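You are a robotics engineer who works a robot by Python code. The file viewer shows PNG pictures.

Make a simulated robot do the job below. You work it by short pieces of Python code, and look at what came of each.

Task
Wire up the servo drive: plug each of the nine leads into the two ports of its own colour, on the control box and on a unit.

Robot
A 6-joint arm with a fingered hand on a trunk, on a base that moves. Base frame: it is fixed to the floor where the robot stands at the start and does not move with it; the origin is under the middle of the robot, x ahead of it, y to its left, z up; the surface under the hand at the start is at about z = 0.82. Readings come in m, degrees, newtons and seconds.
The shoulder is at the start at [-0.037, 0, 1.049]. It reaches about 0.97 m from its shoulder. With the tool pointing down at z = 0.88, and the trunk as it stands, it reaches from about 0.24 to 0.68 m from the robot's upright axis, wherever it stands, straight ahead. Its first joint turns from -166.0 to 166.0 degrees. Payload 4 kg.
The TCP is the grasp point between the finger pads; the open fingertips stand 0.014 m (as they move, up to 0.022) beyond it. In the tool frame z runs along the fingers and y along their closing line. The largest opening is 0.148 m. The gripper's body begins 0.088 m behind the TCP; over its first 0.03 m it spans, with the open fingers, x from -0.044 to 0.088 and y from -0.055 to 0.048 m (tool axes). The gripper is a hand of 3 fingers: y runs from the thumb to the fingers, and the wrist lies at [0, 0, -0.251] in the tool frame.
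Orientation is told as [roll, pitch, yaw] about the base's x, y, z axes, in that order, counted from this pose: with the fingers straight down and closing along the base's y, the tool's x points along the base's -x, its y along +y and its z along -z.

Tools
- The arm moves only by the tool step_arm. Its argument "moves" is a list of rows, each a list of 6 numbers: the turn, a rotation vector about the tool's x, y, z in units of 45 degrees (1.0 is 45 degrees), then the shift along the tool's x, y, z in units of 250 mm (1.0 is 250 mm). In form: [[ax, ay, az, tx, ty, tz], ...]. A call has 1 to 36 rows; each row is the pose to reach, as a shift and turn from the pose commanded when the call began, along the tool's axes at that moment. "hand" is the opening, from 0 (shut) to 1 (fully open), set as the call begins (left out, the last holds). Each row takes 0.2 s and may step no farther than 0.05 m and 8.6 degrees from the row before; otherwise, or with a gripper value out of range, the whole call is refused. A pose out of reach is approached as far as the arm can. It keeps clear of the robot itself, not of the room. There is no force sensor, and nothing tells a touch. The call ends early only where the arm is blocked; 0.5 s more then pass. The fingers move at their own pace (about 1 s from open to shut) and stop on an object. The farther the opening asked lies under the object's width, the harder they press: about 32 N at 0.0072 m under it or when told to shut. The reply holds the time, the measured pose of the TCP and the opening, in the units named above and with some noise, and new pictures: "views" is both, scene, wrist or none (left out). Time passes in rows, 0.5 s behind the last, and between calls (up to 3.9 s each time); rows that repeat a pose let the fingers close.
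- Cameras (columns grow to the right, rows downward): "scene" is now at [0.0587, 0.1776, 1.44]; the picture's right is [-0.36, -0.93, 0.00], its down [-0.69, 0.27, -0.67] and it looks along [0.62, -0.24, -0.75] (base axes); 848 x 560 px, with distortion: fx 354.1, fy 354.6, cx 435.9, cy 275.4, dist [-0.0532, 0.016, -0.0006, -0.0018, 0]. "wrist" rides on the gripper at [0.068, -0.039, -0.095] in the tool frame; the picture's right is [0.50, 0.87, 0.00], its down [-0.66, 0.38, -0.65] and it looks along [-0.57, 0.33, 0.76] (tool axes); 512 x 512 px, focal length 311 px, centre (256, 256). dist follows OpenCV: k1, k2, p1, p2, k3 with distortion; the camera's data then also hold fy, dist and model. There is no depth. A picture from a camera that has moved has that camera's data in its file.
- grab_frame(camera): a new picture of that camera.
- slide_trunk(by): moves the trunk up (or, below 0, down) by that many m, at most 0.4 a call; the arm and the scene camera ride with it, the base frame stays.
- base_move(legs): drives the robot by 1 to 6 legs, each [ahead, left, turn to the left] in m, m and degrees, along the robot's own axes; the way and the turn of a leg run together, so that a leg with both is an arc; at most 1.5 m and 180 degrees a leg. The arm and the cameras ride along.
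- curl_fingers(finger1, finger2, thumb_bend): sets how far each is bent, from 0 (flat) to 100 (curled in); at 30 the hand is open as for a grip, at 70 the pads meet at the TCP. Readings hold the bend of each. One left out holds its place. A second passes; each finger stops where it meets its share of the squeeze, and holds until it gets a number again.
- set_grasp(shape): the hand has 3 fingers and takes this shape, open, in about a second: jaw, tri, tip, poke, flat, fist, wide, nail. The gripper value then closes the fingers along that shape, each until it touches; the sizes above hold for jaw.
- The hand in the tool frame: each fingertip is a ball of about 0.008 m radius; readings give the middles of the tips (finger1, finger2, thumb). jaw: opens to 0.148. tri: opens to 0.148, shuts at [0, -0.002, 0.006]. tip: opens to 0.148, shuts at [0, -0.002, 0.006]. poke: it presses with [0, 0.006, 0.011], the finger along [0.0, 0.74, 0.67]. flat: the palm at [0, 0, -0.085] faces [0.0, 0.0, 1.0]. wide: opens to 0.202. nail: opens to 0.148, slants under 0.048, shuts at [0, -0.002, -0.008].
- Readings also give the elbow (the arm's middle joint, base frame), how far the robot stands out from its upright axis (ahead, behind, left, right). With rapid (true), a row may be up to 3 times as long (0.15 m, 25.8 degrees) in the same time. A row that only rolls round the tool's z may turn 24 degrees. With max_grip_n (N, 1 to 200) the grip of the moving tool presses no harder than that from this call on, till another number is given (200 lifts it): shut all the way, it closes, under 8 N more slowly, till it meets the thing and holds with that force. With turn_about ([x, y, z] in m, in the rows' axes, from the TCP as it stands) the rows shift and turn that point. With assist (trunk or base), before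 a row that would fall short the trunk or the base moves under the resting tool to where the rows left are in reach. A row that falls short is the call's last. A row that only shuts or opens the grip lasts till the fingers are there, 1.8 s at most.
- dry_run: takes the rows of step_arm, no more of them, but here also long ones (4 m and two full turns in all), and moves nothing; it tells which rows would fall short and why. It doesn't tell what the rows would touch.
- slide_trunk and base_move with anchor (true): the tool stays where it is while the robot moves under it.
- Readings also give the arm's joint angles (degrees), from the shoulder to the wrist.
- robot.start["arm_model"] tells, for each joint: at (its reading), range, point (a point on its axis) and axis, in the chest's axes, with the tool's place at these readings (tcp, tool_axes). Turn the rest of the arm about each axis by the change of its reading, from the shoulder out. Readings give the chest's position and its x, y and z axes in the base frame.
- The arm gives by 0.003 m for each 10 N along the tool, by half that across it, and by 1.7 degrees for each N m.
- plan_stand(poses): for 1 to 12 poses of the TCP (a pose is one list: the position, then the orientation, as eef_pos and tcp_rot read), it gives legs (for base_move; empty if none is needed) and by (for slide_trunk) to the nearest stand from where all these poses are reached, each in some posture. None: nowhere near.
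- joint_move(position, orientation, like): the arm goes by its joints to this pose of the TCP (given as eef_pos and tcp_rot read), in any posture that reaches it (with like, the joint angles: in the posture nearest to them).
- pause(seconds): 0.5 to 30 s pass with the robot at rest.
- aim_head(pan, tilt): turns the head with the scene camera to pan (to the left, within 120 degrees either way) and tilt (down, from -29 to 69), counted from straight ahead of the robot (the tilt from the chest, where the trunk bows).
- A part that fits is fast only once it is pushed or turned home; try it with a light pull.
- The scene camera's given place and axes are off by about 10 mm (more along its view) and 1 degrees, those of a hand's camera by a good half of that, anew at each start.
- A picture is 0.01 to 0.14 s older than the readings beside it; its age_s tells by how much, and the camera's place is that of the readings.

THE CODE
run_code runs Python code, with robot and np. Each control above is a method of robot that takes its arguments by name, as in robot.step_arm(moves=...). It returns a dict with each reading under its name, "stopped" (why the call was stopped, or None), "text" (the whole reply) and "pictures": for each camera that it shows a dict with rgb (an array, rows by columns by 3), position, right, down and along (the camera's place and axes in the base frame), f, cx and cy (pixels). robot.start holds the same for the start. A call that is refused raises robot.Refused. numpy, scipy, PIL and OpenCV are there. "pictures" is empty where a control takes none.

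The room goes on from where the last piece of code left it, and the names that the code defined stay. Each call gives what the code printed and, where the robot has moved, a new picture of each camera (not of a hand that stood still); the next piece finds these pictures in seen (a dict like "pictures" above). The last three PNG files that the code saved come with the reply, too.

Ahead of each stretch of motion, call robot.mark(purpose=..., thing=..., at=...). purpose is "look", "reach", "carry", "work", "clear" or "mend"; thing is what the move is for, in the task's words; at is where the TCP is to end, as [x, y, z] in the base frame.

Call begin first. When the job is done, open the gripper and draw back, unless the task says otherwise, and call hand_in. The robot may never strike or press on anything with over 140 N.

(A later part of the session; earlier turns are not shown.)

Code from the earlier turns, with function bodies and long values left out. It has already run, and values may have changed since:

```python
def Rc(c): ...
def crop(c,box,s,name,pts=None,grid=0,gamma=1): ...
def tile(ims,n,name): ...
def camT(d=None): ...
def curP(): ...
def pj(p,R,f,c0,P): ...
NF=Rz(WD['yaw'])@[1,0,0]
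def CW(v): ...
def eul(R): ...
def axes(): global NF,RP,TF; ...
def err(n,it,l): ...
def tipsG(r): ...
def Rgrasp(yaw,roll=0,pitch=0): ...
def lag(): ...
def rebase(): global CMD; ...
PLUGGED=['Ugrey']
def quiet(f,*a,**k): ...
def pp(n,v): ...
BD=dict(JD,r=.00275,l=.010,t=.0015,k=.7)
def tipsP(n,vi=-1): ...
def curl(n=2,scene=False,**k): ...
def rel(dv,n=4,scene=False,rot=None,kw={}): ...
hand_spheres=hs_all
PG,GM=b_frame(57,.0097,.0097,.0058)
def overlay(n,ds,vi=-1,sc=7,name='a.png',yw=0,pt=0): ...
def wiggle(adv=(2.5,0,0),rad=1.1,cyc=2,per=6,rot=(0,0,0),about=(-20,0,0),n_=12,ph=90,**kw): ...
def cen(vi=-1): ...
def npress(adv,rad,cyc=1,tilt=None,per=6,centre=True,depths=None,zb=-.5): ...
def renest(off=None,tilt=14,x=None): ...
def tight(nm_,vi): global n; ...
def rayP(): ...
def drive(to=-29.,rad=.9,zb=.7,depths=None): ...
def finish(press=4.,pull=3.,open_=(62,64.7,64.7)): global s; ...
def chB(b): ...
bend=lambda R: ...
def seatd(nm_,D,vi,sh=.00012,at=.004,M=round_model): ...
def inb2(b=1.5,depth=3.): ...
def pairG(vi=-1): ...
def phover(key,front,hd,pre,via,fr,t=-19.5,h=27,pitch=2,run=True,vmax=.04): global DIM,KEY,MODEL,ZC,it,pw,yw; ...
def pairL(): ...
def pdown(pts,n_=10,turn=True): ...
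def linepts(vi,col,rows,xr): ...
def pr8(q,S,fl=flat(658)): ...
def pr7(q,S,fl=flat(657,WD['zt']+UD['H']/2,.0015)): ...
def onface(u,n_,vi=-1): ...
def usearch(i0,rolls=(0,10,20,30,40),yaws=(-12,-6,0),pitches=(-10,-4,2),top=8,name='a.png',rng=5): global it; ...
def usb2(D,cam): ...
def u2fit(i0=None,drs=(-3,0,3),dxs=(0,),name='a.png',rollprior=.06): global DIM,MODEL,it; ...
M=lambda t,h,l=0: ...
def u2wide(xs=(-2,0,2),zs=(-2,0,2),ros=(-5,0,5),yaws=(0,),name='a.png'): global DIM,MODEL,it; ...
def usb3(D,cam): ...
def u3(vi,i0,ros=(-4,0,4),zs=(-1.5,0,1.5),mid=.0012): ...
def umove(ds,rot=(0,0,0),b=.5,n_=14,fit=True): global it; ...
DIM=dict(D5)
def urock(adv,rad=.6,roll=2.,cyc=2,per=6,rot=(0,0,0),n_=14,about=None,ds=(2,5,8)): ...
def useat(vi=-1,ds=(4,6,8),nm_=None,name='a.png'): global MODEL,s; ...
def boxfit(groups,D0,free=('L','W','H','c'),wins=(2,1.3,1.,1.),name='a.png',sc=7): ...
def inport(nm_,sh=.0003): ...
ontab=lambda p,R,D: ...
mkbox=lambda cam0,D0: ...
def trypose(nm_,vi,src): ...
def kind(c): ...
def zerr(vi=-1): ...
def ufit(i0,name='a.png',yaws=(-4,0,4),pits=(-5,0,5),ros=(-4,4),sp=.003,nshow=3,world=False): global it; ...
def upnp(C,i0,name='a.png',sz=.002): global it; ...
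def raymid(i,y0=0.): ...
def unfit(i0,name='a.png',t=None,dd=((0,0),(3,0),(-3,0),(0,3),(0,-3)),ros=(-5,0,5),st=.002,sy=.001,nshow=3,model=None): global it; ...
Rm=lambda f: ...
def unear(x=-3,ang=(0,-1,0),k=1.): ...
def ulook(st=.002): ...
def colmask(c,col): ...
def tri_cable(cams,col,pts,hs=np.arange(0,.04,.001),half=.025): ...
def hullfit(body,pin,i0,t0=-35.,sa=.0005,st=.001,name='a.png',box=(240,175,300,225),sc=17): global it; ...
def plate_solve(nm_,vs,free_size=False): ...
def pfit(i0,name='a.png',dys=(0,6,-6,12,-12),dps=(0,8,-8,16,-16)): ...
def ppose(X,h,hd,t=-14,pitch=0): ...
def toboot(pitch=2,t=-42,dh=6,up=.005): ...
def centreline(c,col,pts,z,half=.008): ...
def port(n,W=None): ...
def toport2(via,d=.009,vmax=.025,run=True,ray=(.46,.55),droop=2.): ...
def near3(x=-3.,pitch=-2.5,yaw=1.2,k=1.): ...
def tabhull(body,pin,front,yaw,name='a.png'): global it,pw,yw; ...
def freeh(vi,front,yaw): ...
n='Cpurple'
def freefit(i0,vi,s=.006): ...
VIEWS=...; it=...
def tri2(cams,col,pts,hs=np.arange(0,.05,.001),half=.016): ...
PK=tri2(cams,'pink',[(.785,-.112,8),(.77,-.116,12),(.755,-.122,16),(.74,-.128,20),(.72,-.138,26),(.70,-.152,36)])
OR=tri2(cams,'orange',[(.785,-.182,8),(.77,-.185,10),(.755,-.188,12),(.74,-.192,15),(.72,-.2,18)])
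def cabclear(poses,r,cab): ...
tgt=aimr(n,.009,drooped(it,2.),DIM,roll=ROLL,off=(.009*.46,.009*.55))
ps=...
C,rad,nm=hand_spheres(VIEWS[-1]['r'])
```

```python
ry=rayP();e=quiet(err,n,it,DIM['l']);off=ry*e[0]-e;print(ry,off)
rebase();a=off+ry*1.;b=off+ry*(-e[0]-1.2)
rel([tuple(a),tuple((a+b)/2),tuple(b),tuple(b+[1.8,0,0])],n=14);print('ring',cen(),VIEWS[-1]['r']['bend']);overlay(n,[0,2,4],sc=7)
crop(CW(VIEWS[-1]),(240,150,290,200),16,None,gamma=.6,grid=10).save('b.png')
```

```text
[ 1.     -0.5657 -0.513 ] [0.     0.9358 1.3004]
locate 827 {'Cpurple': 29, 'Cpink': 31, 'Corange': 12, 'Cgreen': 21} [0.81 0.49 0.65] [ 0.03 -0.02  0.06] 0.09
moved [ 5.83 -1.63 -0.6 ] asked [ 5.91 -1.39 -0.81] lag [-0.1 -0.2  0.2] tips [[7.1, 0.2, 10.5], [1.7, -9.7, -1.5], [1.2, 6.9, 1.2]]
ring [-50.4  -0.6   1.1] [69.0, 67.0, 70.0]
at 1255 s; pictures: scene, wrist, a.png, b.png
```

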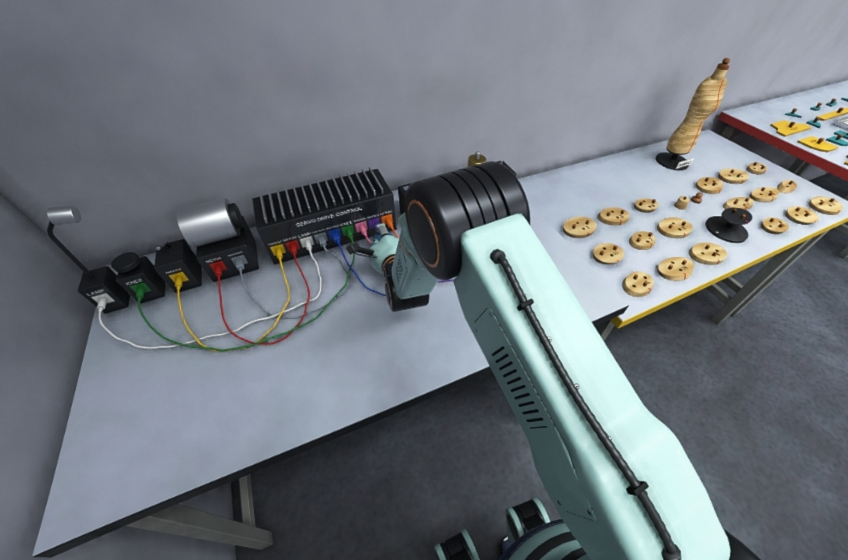

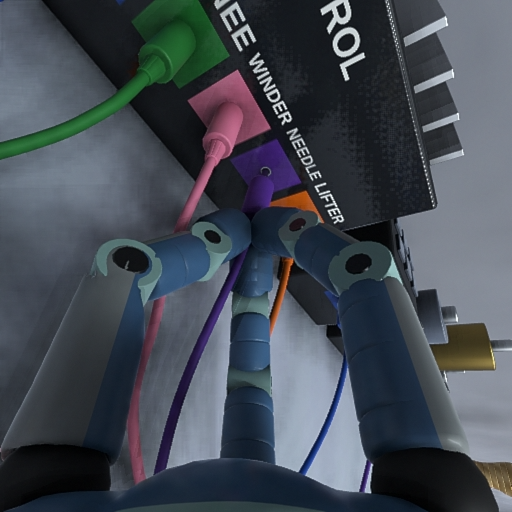

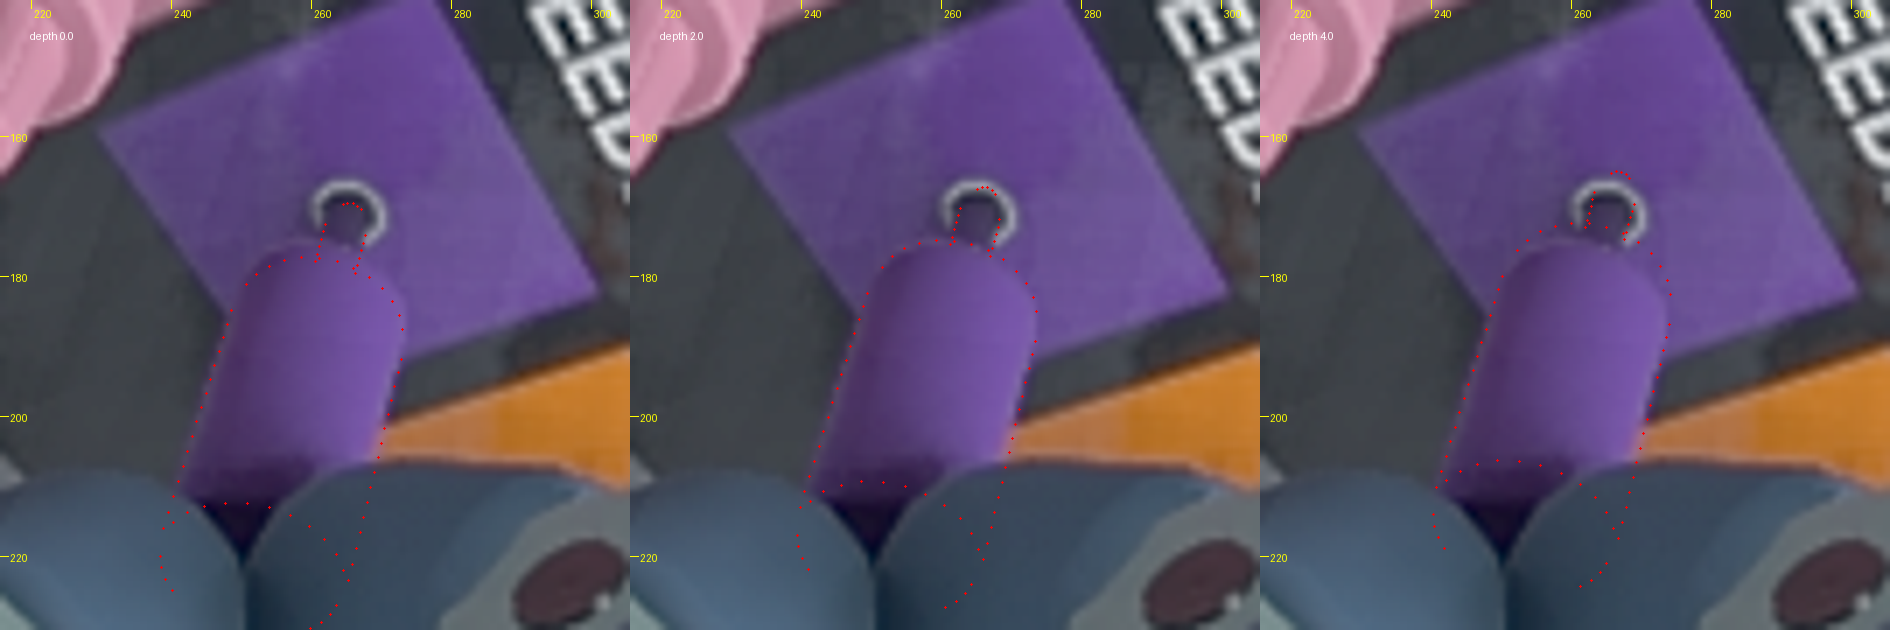

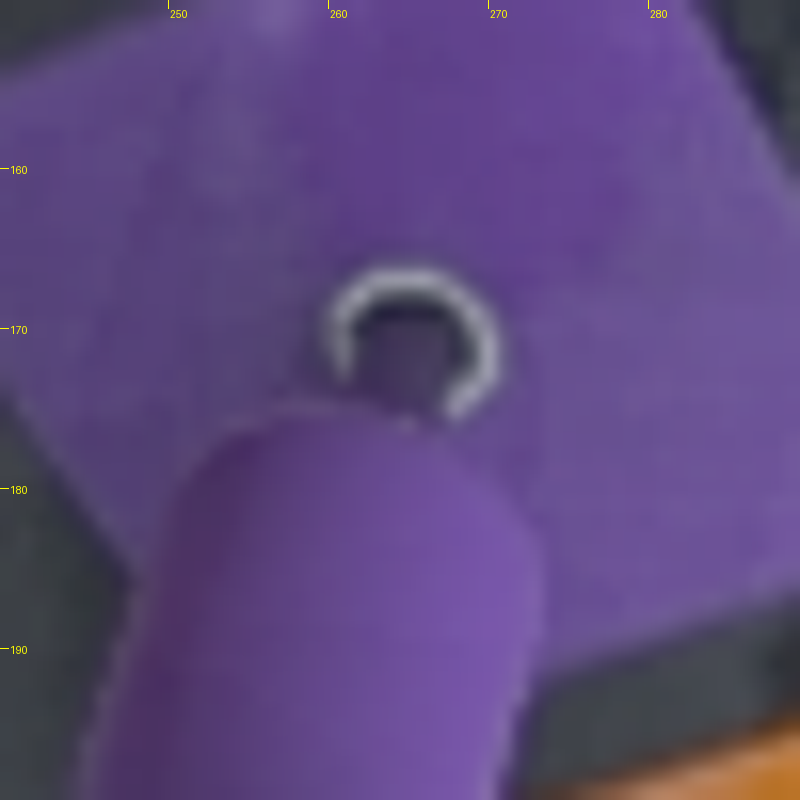

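```python
c=cen();wiggle(adv=(5,-c[1]*.8,(.6-c[2])*.8),rad=.5,cyc=1,about=tuple(c));print('ring',cen());overlay(n,[3,5,7],sc=7)
```

```text
clearance mm: {}
locate 828 {'Cpurple': 28, 'Cgreen': 25, 'Corange': 7, 'Cblue': 1, 'Cpink': 31} [0.08 0.09 1.4 ] [ 0.04 -0.    0.04] 0.1
bend [69.0, 69.0, 70.0] lag [-0.6  0.8  0.7] tips [[-44.1, 0.7, 11.3], [-47.4, -6.7, -3.1], [-46.1, 7.2, -1.5]] hand [ -0.1 -18.2  -4.5]
ring [-45.9   0.4   2.2]
at 1257 s; pictures: scene, wrist, a.png
```

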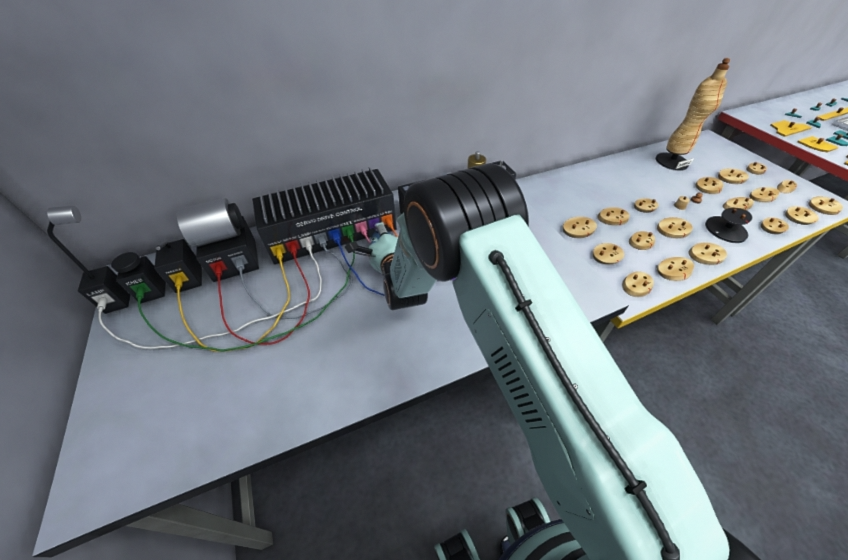

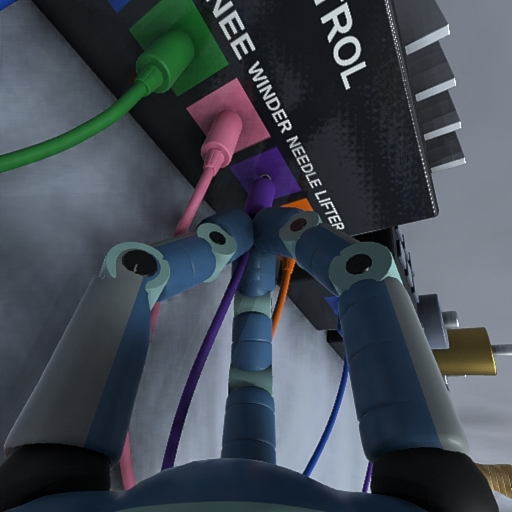

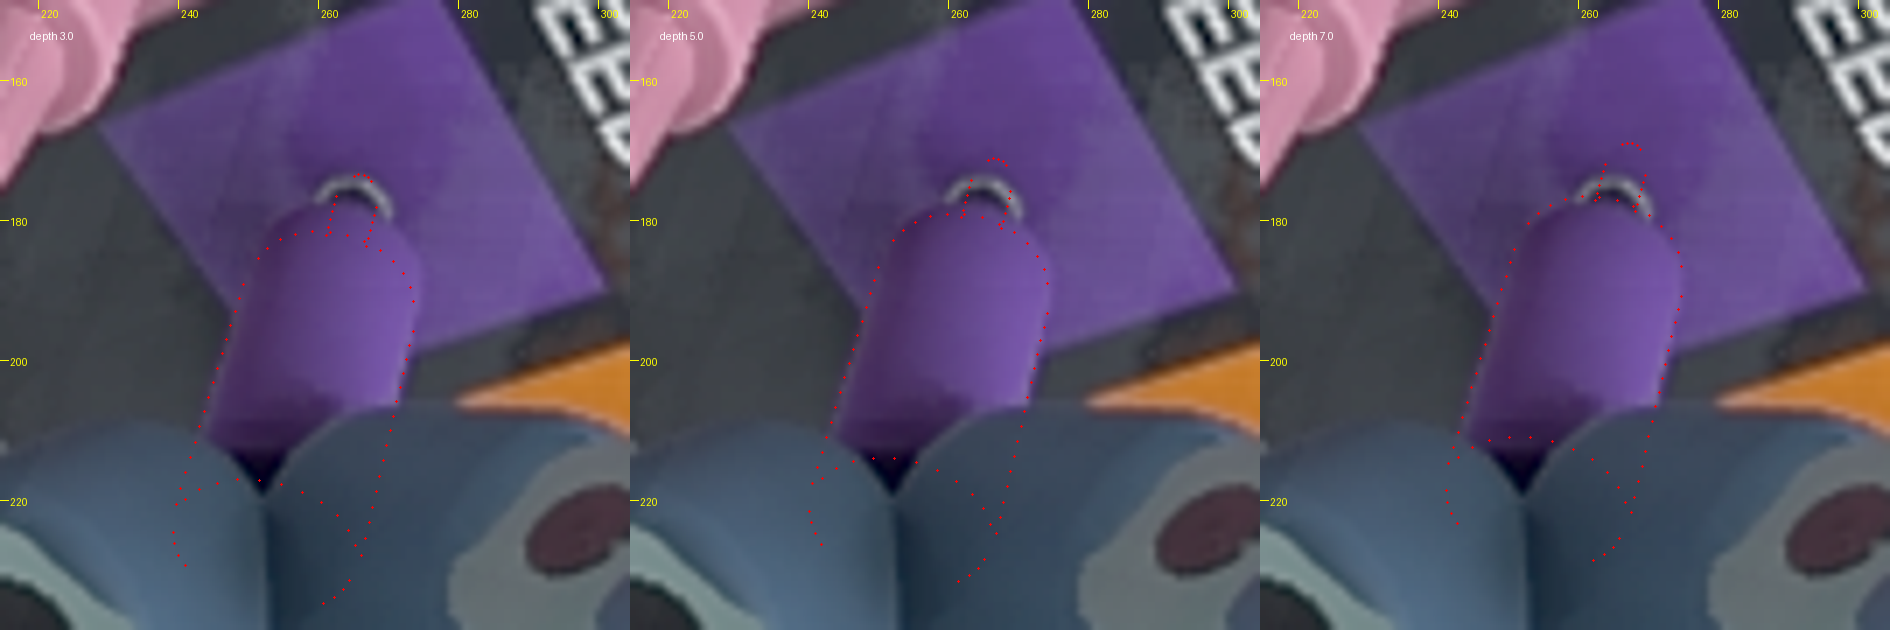

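```python
npress(7,.7,cyc=2,tilt=11,zb=.8,depths=[9,11,13.4])
```

```text
centre [-45.9   0.4   2.2] turn [-1.  -3.8  4.7]
clearance mm: {}
locate 829 {'Cpurple': 28, 'Cblue': 4, 'Cpink': 31, 'Cgreen': 28} [ 2.25 -0.18  1.05] [0.05 0.03 0.03] 0.12
bend [70.0, 69.0, 70.0] lag [-0.5 -0.1  0.9] tips [[-37.8, 1.1, 8.0], [-39.7, -6.4, -4.5], [-38.6, 10.0, -5.7]] hand [ -0.9 -22.1   0.5]
[-38.7   1.6  -0.7]
at 1260 s; pictures: scene, wrist, a.png
```

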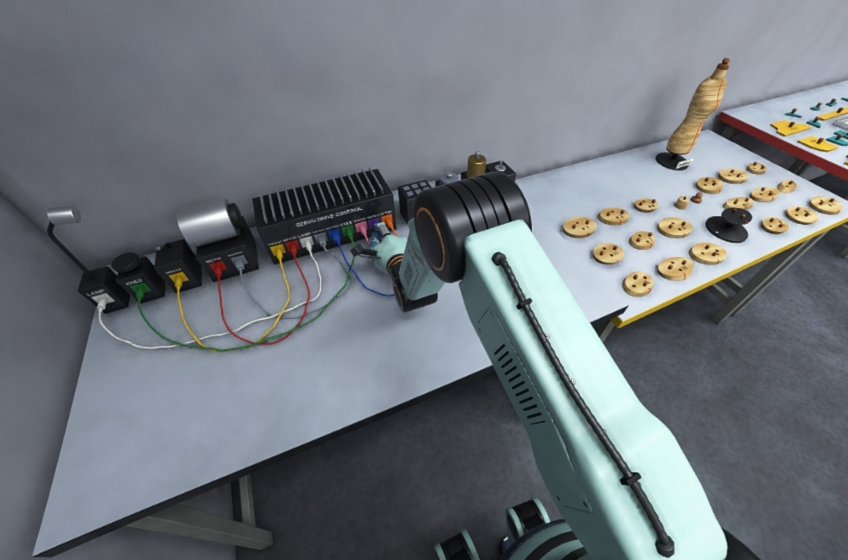

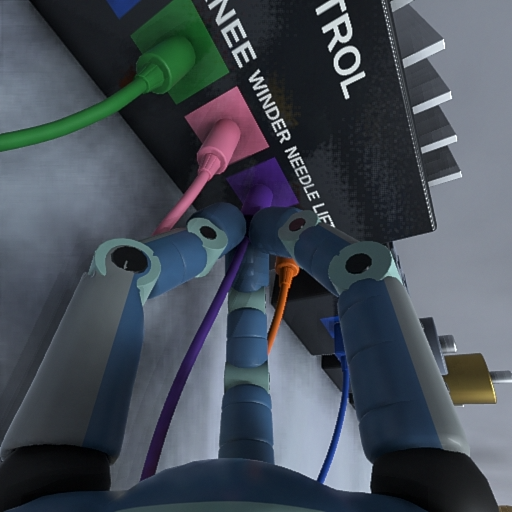

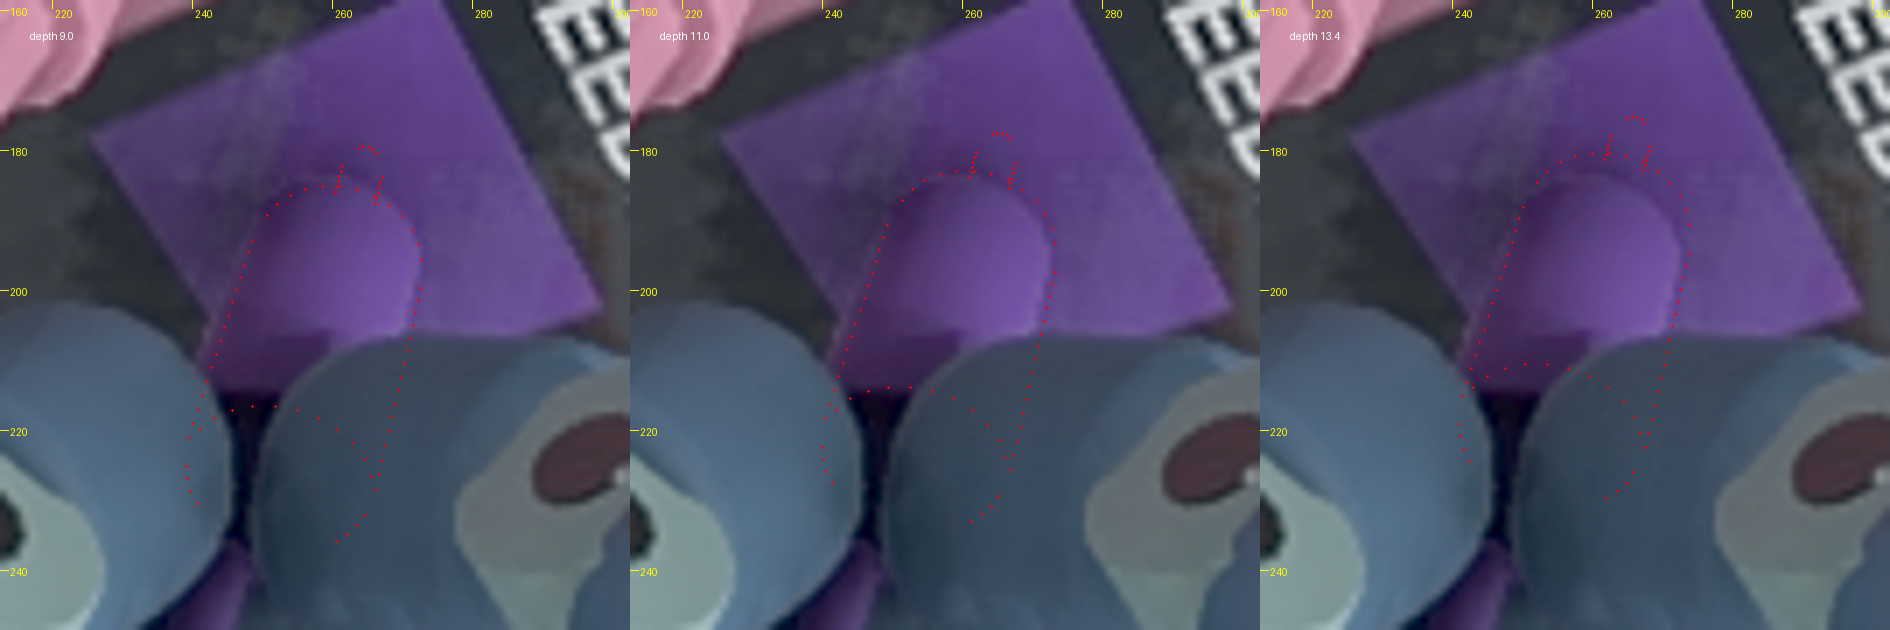

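```python
c=cen();wiggle(adv=(9,-c[1]*.85,(.7-c[2])*.85),rad=.8,cyc=2,about=tuple(c));print('ring',cen());overlay(n,[11,12.2,13.4],sc=7)
```

```text
clearance mm: {'Cpink': (2.8, 'thdip', 11)}
locate 830 {'Cpurple': 25, 'Cblue': 7, 'Cpink': 31, 'Cgreen': 32} [0.12 0.95 0.84] [ 0.05  0.03 -0.03] 0.11
bend [70.0, 71.0, 69.0] lag [-1.   1.7  1.7] tips [[-29.0, -0.8, 10.7], [-35.1, -0.7, -9.6], [-32.6, 7.5, -1.5]] hand [ -0.8 -22.2   0.6]
ring [-32.2   2.   -0.1]
at 1263 s; pictures: scene, wrist, a.png
```

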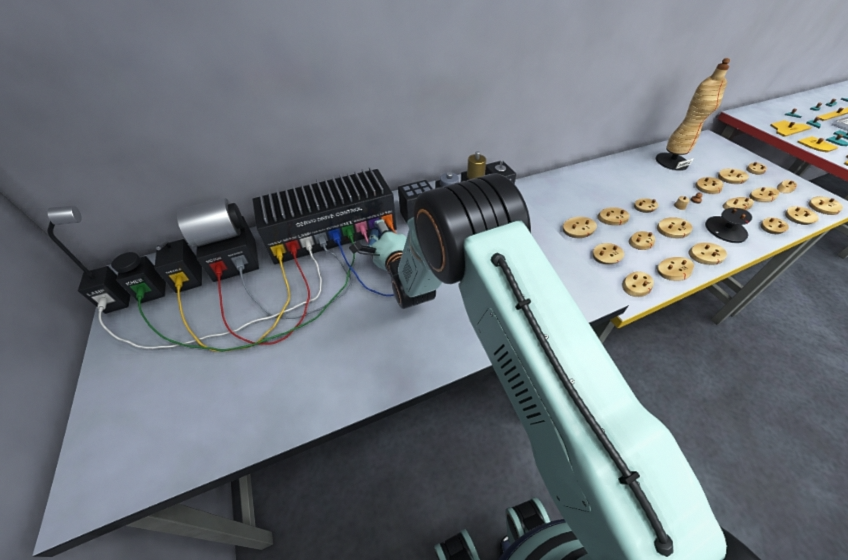

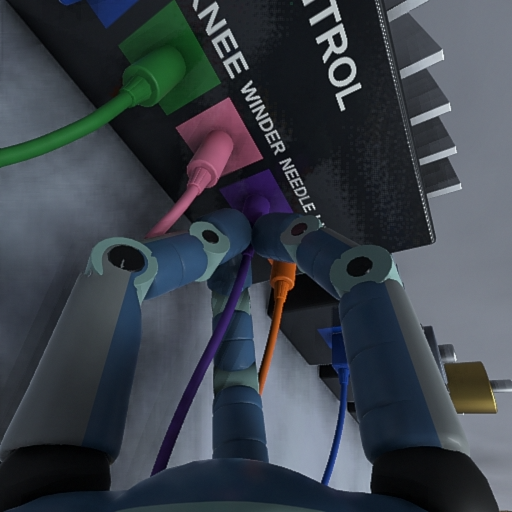

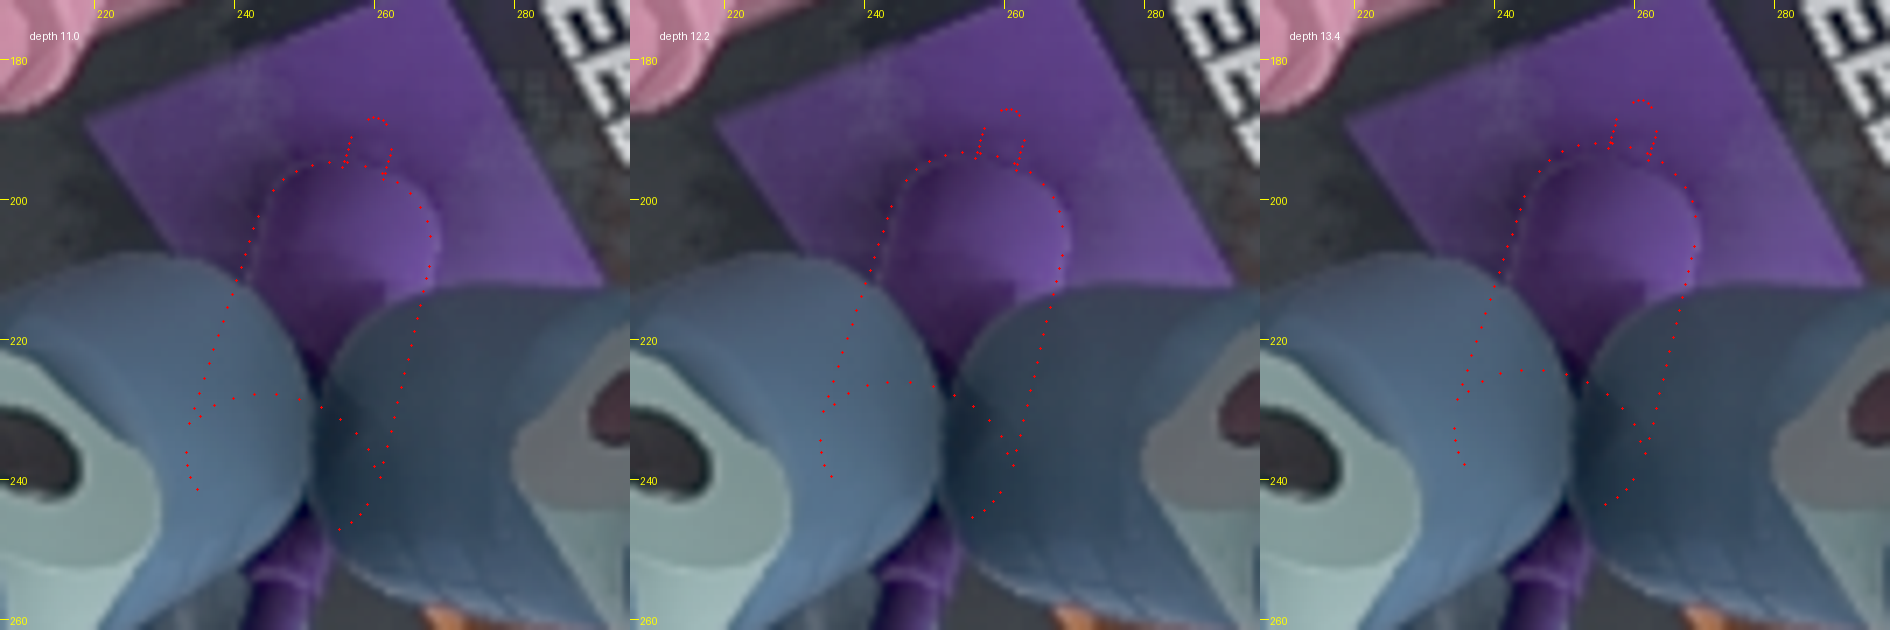

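```python
print(tipsG(VIEWS[-1]['r']),lag())
```

```text
[[ 7.8 -1.9 10.9]
 [-5.5 -1.4 -5.5]
 [-0.1  6.6  1.1]] [-1.   1.7  1.7]
at 1263 s; pictures: none, as the robot has not moved
```

```python
robot.mark(purpose='mend',thing='purple lead plug into its port',at=[float(v) for v in pp(n,(-38,0,-2))])
curl(finger1=63,finger2=65,thumb_bend=65,n=2)
rel([(-2,0,0),(-5,0,0)],n=14)
s=tight(n,len(VIEWS)-1);overlay(n,[11,12.2,13.4],sc=7);print(tipsP(n))
```

```text
locate 831 {'Cpurple': 21, 'Cgreen': 30, 'Corange': 4, 'Cblue': 6, 'Cpink': 31} [ 0.76  0.25 -0.19] [ 0.06 -0.01 -0.02] 0.11
bend [63.0, 65.0, 65.0] tips [[14.6, -0.1, 22.4], [-3.4, -15.0, -4.3], [-2.1, 15.9, -3.6]] lag [1.3 0.4 0.6]
locate 832 {'Cpurple': 23, 'Cgreen': 28, 'Corange': 1, 'Cblue': 6, 'Cpink': 31} [2.19 0.67 0.91] [ 0.05 -0.02  0.08] 0.12
moved [-4.83 -0.07  0.89] asked [-5  0  0] lag [1.5 0.4 1.4] tips [[14.6, -0.1, 22.4], [-2.1, -14.9, -2.9], [-2.6, 15.0, -3.1]]
Cpurple 832 depth 13.45 [-0.1 -1.6  2.3] rear [-26.1  -1.   -0.7] sc 39 0.3
[[-29.3  -0.2  23.6]
 [-35.3 -15.4  -5.9]
 [-35.8  14.4  -6.7]]
at 1265 s; pictures: scene, wrist, a.png
```

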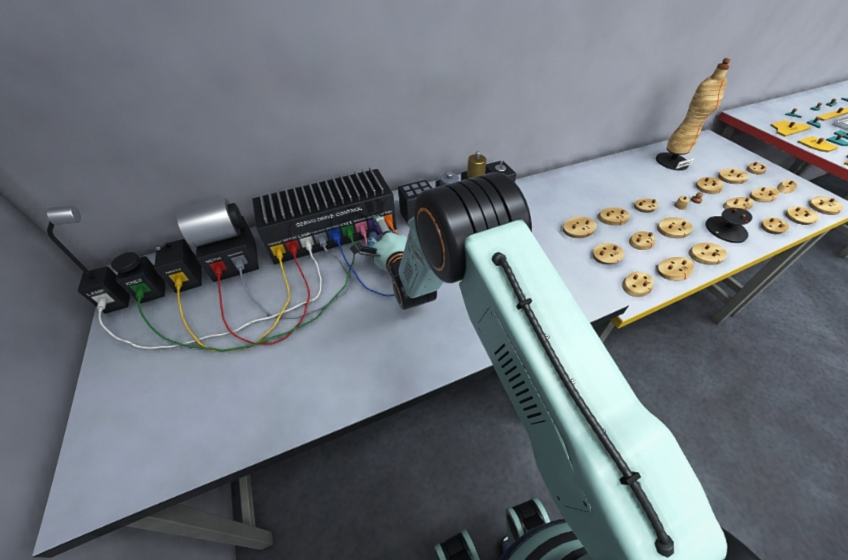

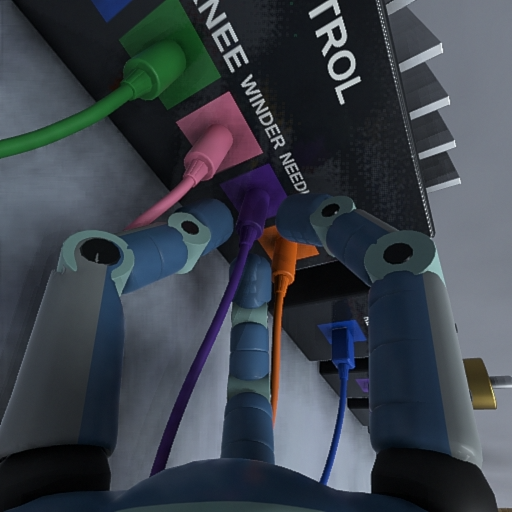

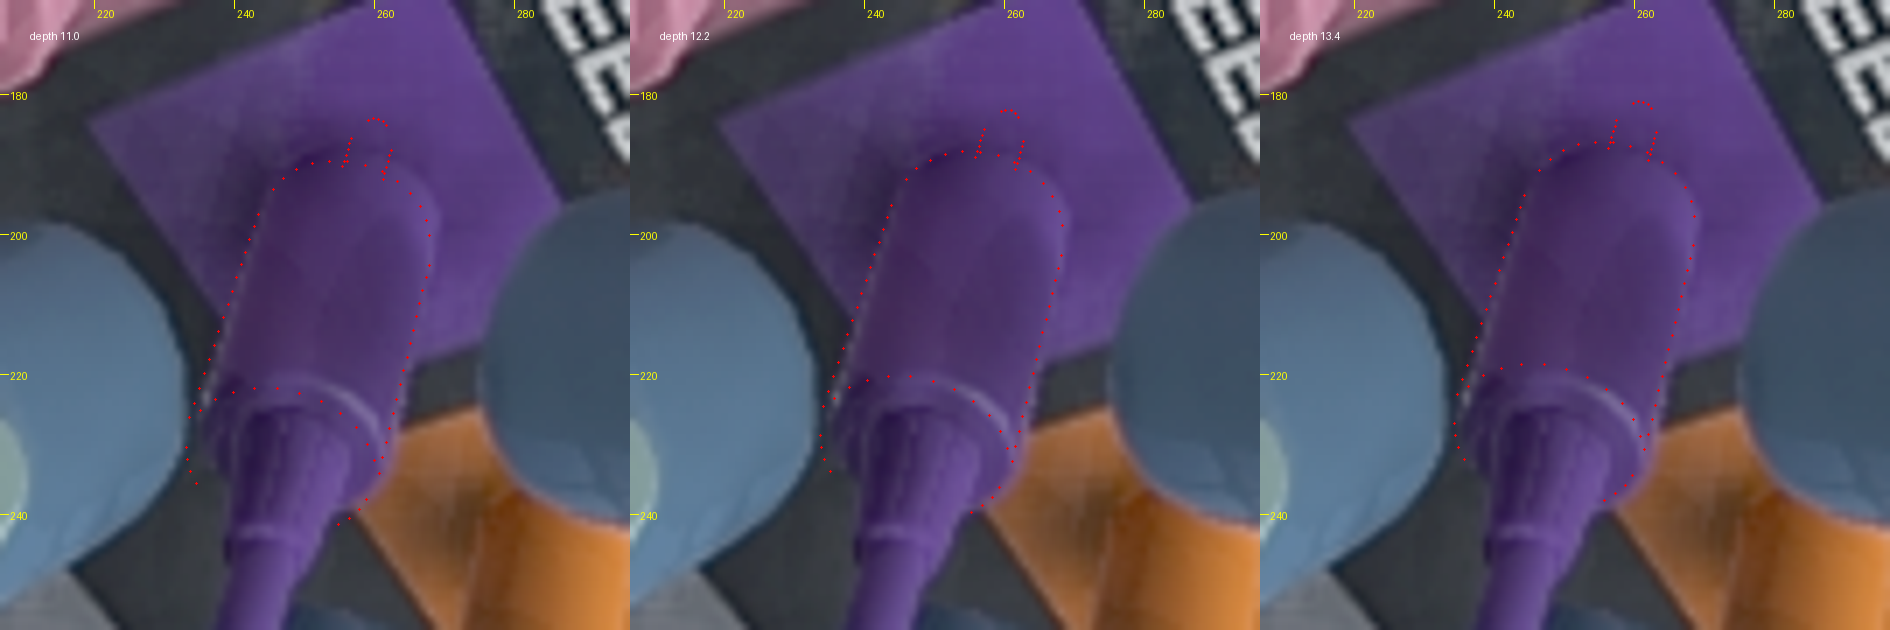

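```python
_=seatd(n,DIM,len(VIEWS)-1)
_=seatd('Cpink',BD,len(VIEWS)-1)
renest(tilt=10,x=-36.5)
```

```text
Cpurple 832 front face vs plate [(40, 0.3, [-1.7, 2.2]), (39, -0.86, [1.1, 0.0]), (39, 0.27, [-1.6, 2.2])]
Cpink 832 front face vs plate [(50, -0.14, [-3.0, -1.8]), (50, -0.12, [-3.0, -1.8]), (50, -0.12, [-3.0, -1.8])]
clearance mm: {'Corange': (3.5, 'f2dist', 0), 'Cpink': (5.7, 'thdip', 0)}
3 rows; q min [ -4.  58.  89.   1. -56.  58.] max [ -4.  58.  89.   2. -55.  58.] err 0.0
locate 833 {'Cpurple': 25, 'Cblue': 1, 'Cpink': 31, 'Cgreen': 24} [1.09 1.65 1.26] [0.07 0.01 0.01] 0.09
miss mm [ 0.3  0.1 -1. ] deg [-0.   0.2 -0. ] lag [ 0.3  0.1 -1. ] bend [63.0, 65.0, 65.0] tips [[14.6, -0.1, 22.4], [-2.1, -14.9, -2.9], [-2.6, 15.0, -3.1]]
locate 834 {'Cpurple': 27, 'Cblue': 1, 'Cpink': 31, 'Cgreen': 26} [-0.45  0.68  1.19] [ 0.03 -0.01  0.04] 0.12
bend [68.0, 69.0, 70.0] tips [[9.2, 0.5, 11.2], [-0.1, -7.3, -0.7], [0.9, 7.6, 0.5]] lag [ 0.1  0.2 -0.3]
[-35.8  -1.4  -1. ] [[-33.3, -1.0, 8.2], [-37.2, -9.1, -6.1], [-36.8, 5.9, -5.0]]
at 1267 s; pictures: scene, wrist, a.png
```

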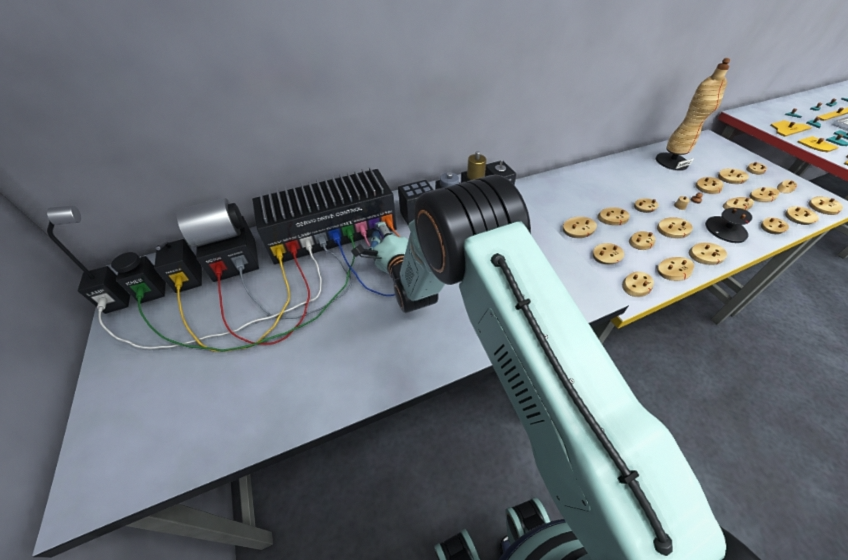

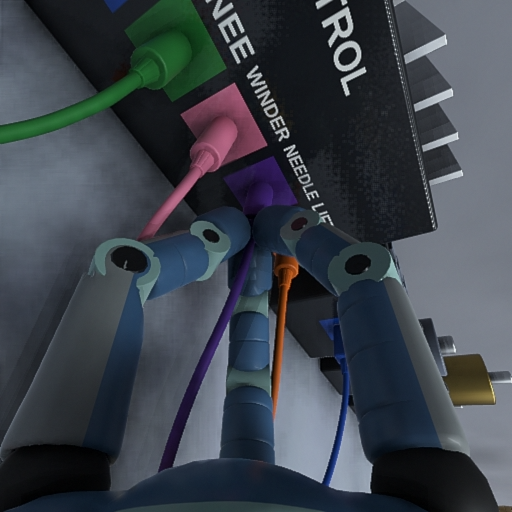

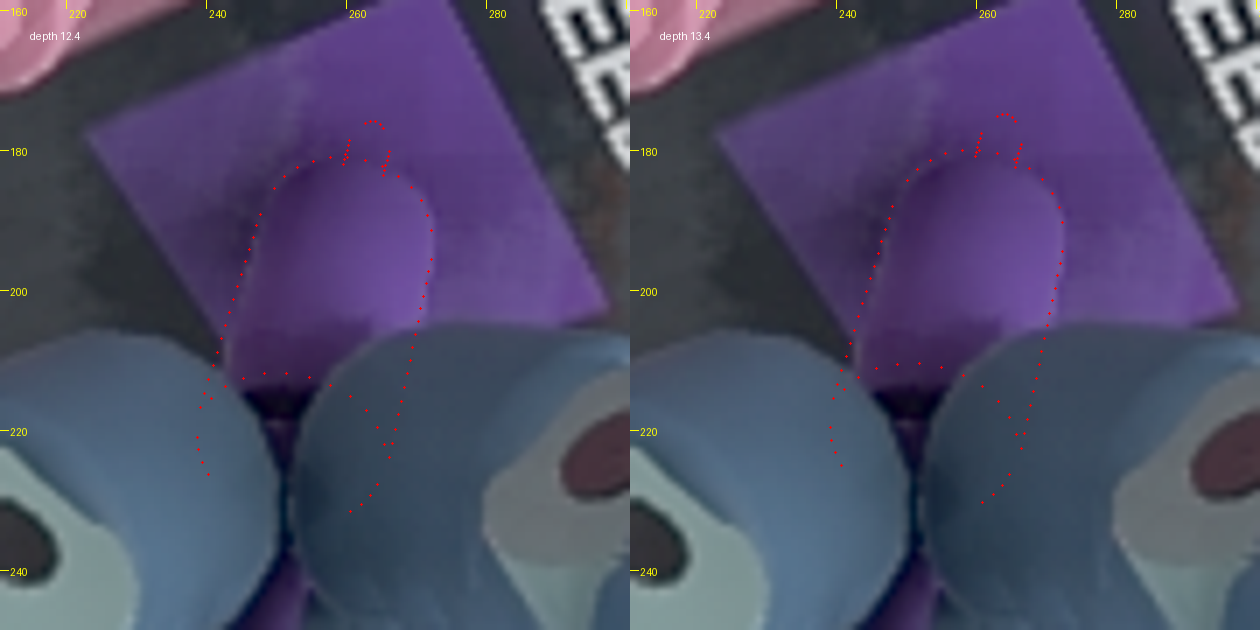

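```python
robot.mark(purpose='work',thing='purple lead plug into its port',at=[float(v) for v in pp(n,(-30,0,-2))])
drive(to=-28.,rad=.7,zb=.7,depths=[11,12.2,13.4]);print(tipsP(n))
```

```text
locate 835 {'Cpurple': 25, 'Cblue': 4, 'Cpink': 31, 'Cgreen': 29} [ 0.42 -0.02  0.85] [ 0.03  0.03 -0.  ] 0.11
moved [3.75 0.86 1.68] asked [7.8 1.6 1.7] lag [-4.  -0.7 -0. ] tips [[7.4, -0.5, 10.1], [-0.4, -6.2, -0.6], [-0.6, 9.4, 0.1]]
ring [-33.    0.1  -0.1] [70.0, 70.0, 68.0]
[[-30.8  -1.2   8.3]
 [-33.8  -7.1  -4.5]
 [-34.3   8.5  -4.2]]
at 1269 s; pictures: scene, wrist, a.png
```

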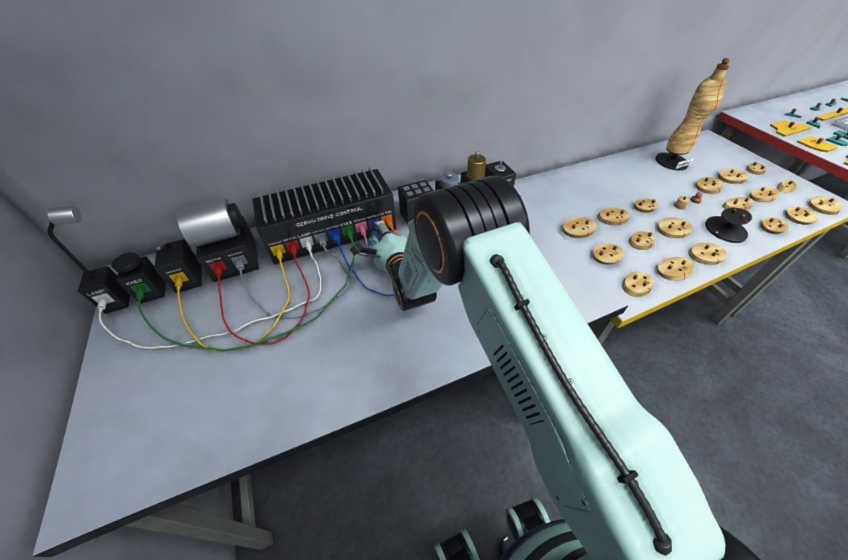

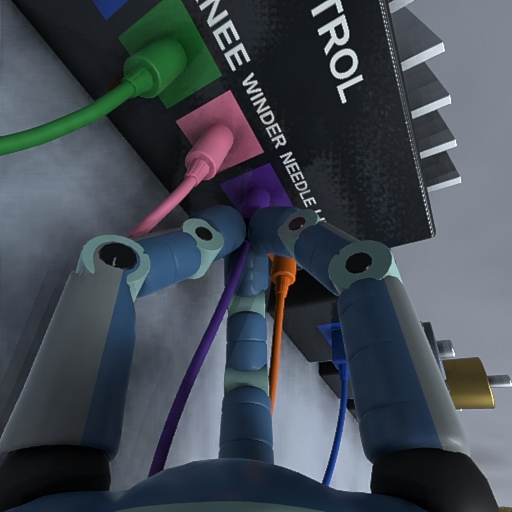

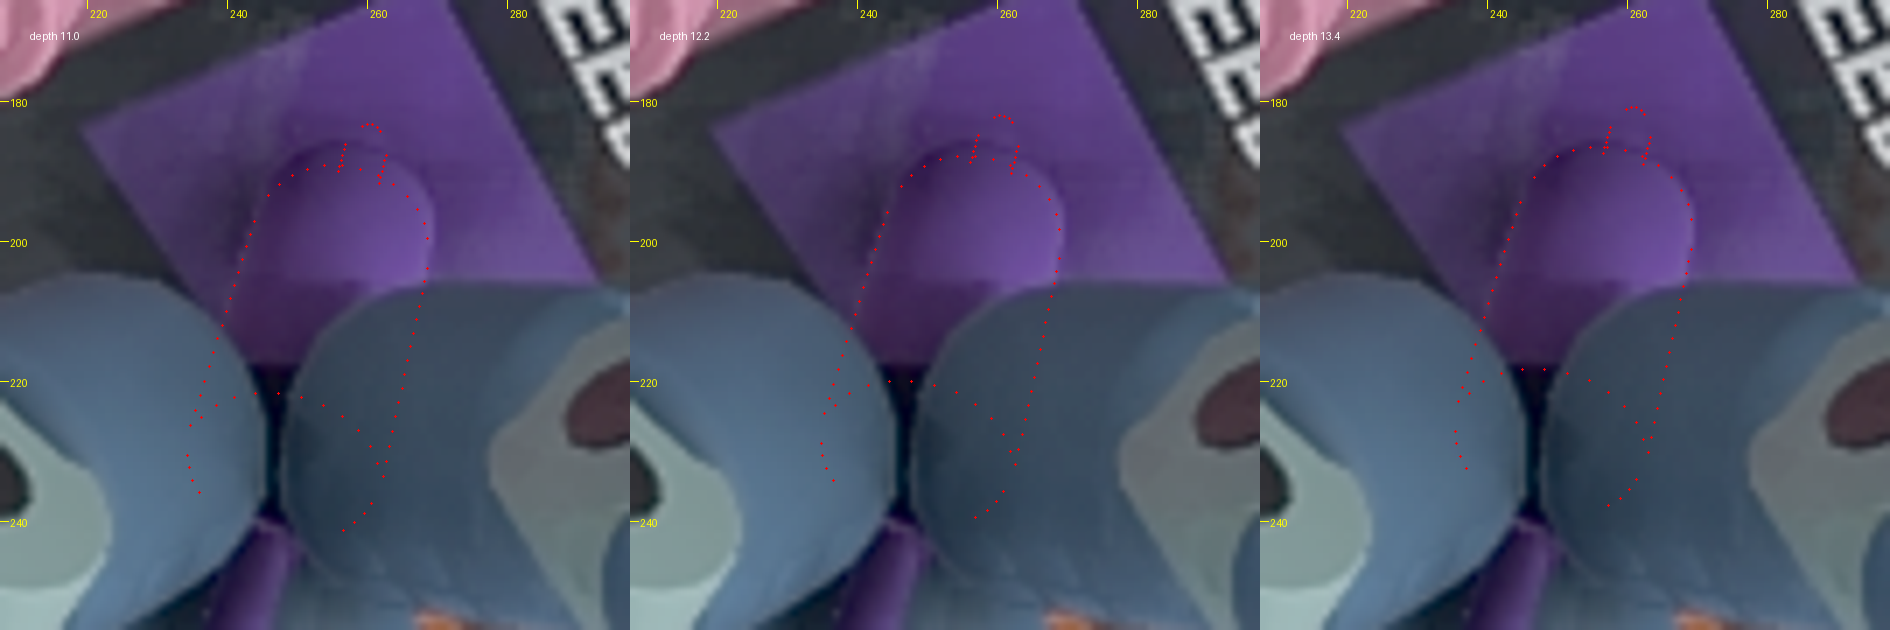

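```python
finish(press=3.8,open_=(63,65,65))
_=seatd(n,DIM,len(VIEWS)-1)
_=seatd('Cpink',BD,len(VIEWS)-1)
```

```text
clearance mm: {'Cpink': (2.8, 'thdip', 5)}
locate 836 {'Cpurple': 24, 'Cblue': 6, 'Cpink': 31, 'Cgreen': 30} [1.28 0.23 0.43] [ 0.05  0.04 -0.03] 0.11
bend [70.0, 68.0, 70.0] lag [-7.9  0.6  0.5] tips [[-31.0, -0.8, 9.6], [-32.5, -8.1, -2.9], [-31.4, 7.8, -3.6]] hand [ -1.1 -23.1   0.8]
ring [-31.6  -0.4   1. ]
locate 837 {'Cpurple': 25, 'Cblue': 4, 'Cpink': 31, 'Cgreen': 27} [ 1.18 -0.55  0.97] [ 0.03  0.06 -0.03] 0.1
moved [-2.99 -0.92 -1.88] asked [-10.9   0.    0. ] lag [ 0.  -0.3 -1.4] tips [[9.2, 0.3, 10.2], [1.6, -8.3, 0.1], [1.2, 8.9, -0.3]]
ring [-34.3  -0.1  -0.2]
locate 838 {'Cpurple': 23, 'Cblue': 3, 'Cpink': 31, 'Cgreen': 27} [0.68 0.51 0.29] [ 0.02 -0.05  0.08] 0.14
bend [63.0, 65.0, 64.0] tips [[14.8, 0.9, 19.9], [-2.1, -15.6, -3.9], [-1.1, 16.3, -3.9]] lag [-1.  -0.3 -1.9]
Cpurple 838 depth 13.79 [-0.  -1.4  0.2] rear [-25.8  -0.1  -0.6] sc 40 0.25
Cpurple 838 front face vs plate [(40, 0.47, [-1.3, 0.2]), (40, 0.47, [-1.3, 0.2]), (40, 0.47, [-1.3, 0.2])]
Cpink 838 front face vs plate [(52, -0.15, [-3.0, -1.6]), (52, -0.15, [-3.0, -1.6]), (52, -0.14, [-3.0, -1.6])]
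at 1273 s; pictures: scene, wrist, a.png
```

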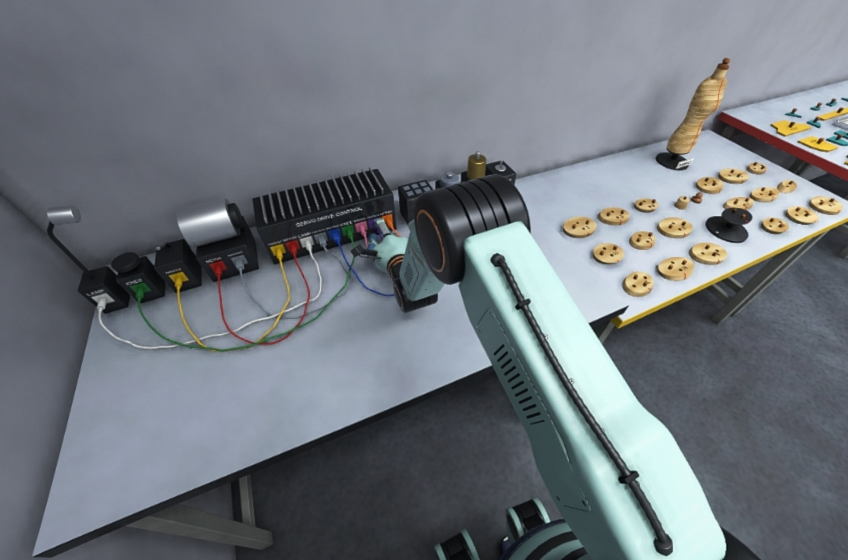

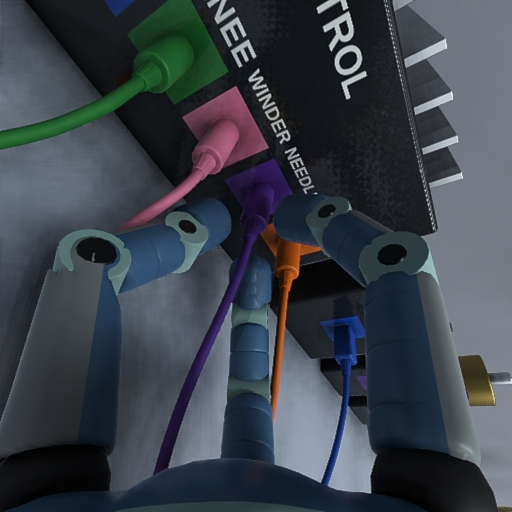

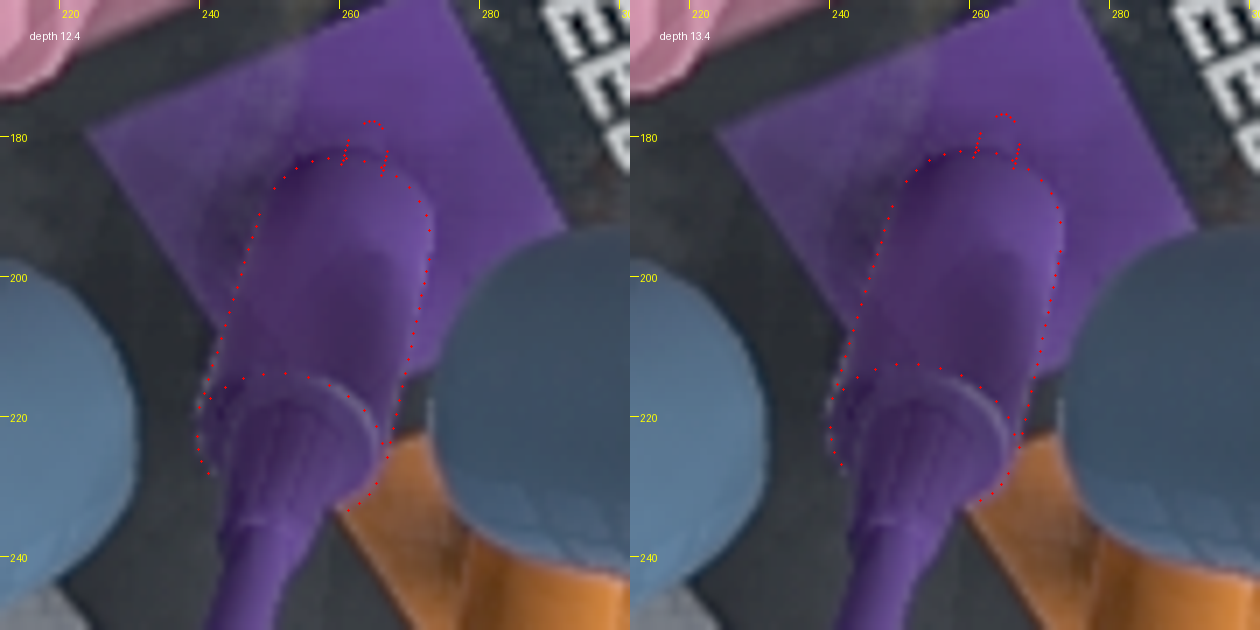

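```python
PLUGGED.append('Cpurple');ACTIVE=[]
print({k:port(k)[:2].round(3).tolist() for k in PLUGGED})
P,R=curP();print(P,eul(R@GM.T))
ct=camT()
def seen_ports(P,R):
    tp=P-R@PG;o={}
    for k in PLUGGED:
        X=(port(k)-NF*.012-tp)@R;u=pj(ct['position'],Rc(ct),ct['f'],256.,X[None])[0]
        if (X-ct['position'])@Rc(ct)[:,2]>0 and 12<u.min() and u.max()<500: o[k]=(u.round(0).astype(int).tolist(),round(float(np.linalg.norm(X-ct['position'])),2))
    return o
for P1,R1 in ((np.array([.70,-.17,.96]),Rgrasp(0,0,10)),(np.array([.62,-.18,.99]),Rgrasp(0,0,8)),(np.array([.55,-.15,1.0]),Rgrasp(10,0,8))):
    print(P1,seen_ports(P1,R1))
```

```text
{'Ugrey': [0.814, 0.193], 'Cgrey': [0.823, -0.003], 'Cyellow': [0.818, 0.103], 'Uyellow': [0.808, 0.327], 'Cwhite': [0.822, 0.032], 'Uwhite': [0.801, 0.482], 'Ured': [0.812, 0.241], 'Cred': [0.82, 0.067], 'Ugreen': [0.804, 0.407], 'Cgreen': [0.827, -0.073], 'Uorange': [0.845, -0.458], 'Corange': [0.832, -0.178], 'Upurple': [0.841, -0.373], 'Ublue': [0.836, -0.278], 'Cblue': [0.825, -0.038], 'Upink': [0.847, -0.543], 'Cpink': [0.828, -0.108], 'Cpurple': [0.83, -0.143]}
[ 0.7924 -0.1452  0.8608] [ -1.3 -22.9   3.5]
[ 0.7  -0.17  0.96] {'Cgreen': ([118, 34], 0.27), 'Uorange': ([332, 322], 0.46), 'Corange': ([213, 161], 0.28), 'Upurple': ([307, 288], 0.39), 'Ublue': ([269, 237], 0.33), 'Upink': ([352, 349], 0.53), 'Cpink': ([155, 84], 0.27), 'Cpurple': ([187, 126], 0.27)}
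[ 0.62 -0.18  0.99] {'Uorange': ([327, 271], 0.5), 'Corange': ([226, 112], 0.36), 'Upurple': ([304, 236], 0.45), 'Ublue': ([272, 185], 0.39), 'Upink': ([346, 300], 0.57), 'Cpink': ([181, 43], 0.35), 'Cpurple': ([205, 80], 0.35)}
[ 0.55 -0.15  1.  ] {'Cgreen': ([233, 60], 0.42), 'Uorange': ([339, 292], 0.57), 'Corange': ([272, 145], 0.43), 'Upurple': ([323, 256], 0.52), 'Ublue': ([301, 208], 0.47), 'Cblue': ([218, 26], 0.42), 'Upink': ([353, 324], 0.63), 'Cpink': ([247, 91], 0.42), 'Cpurple': ([260, 119], 0.43)}
at 1273 s; pictures: none, as the robot has not moved
```

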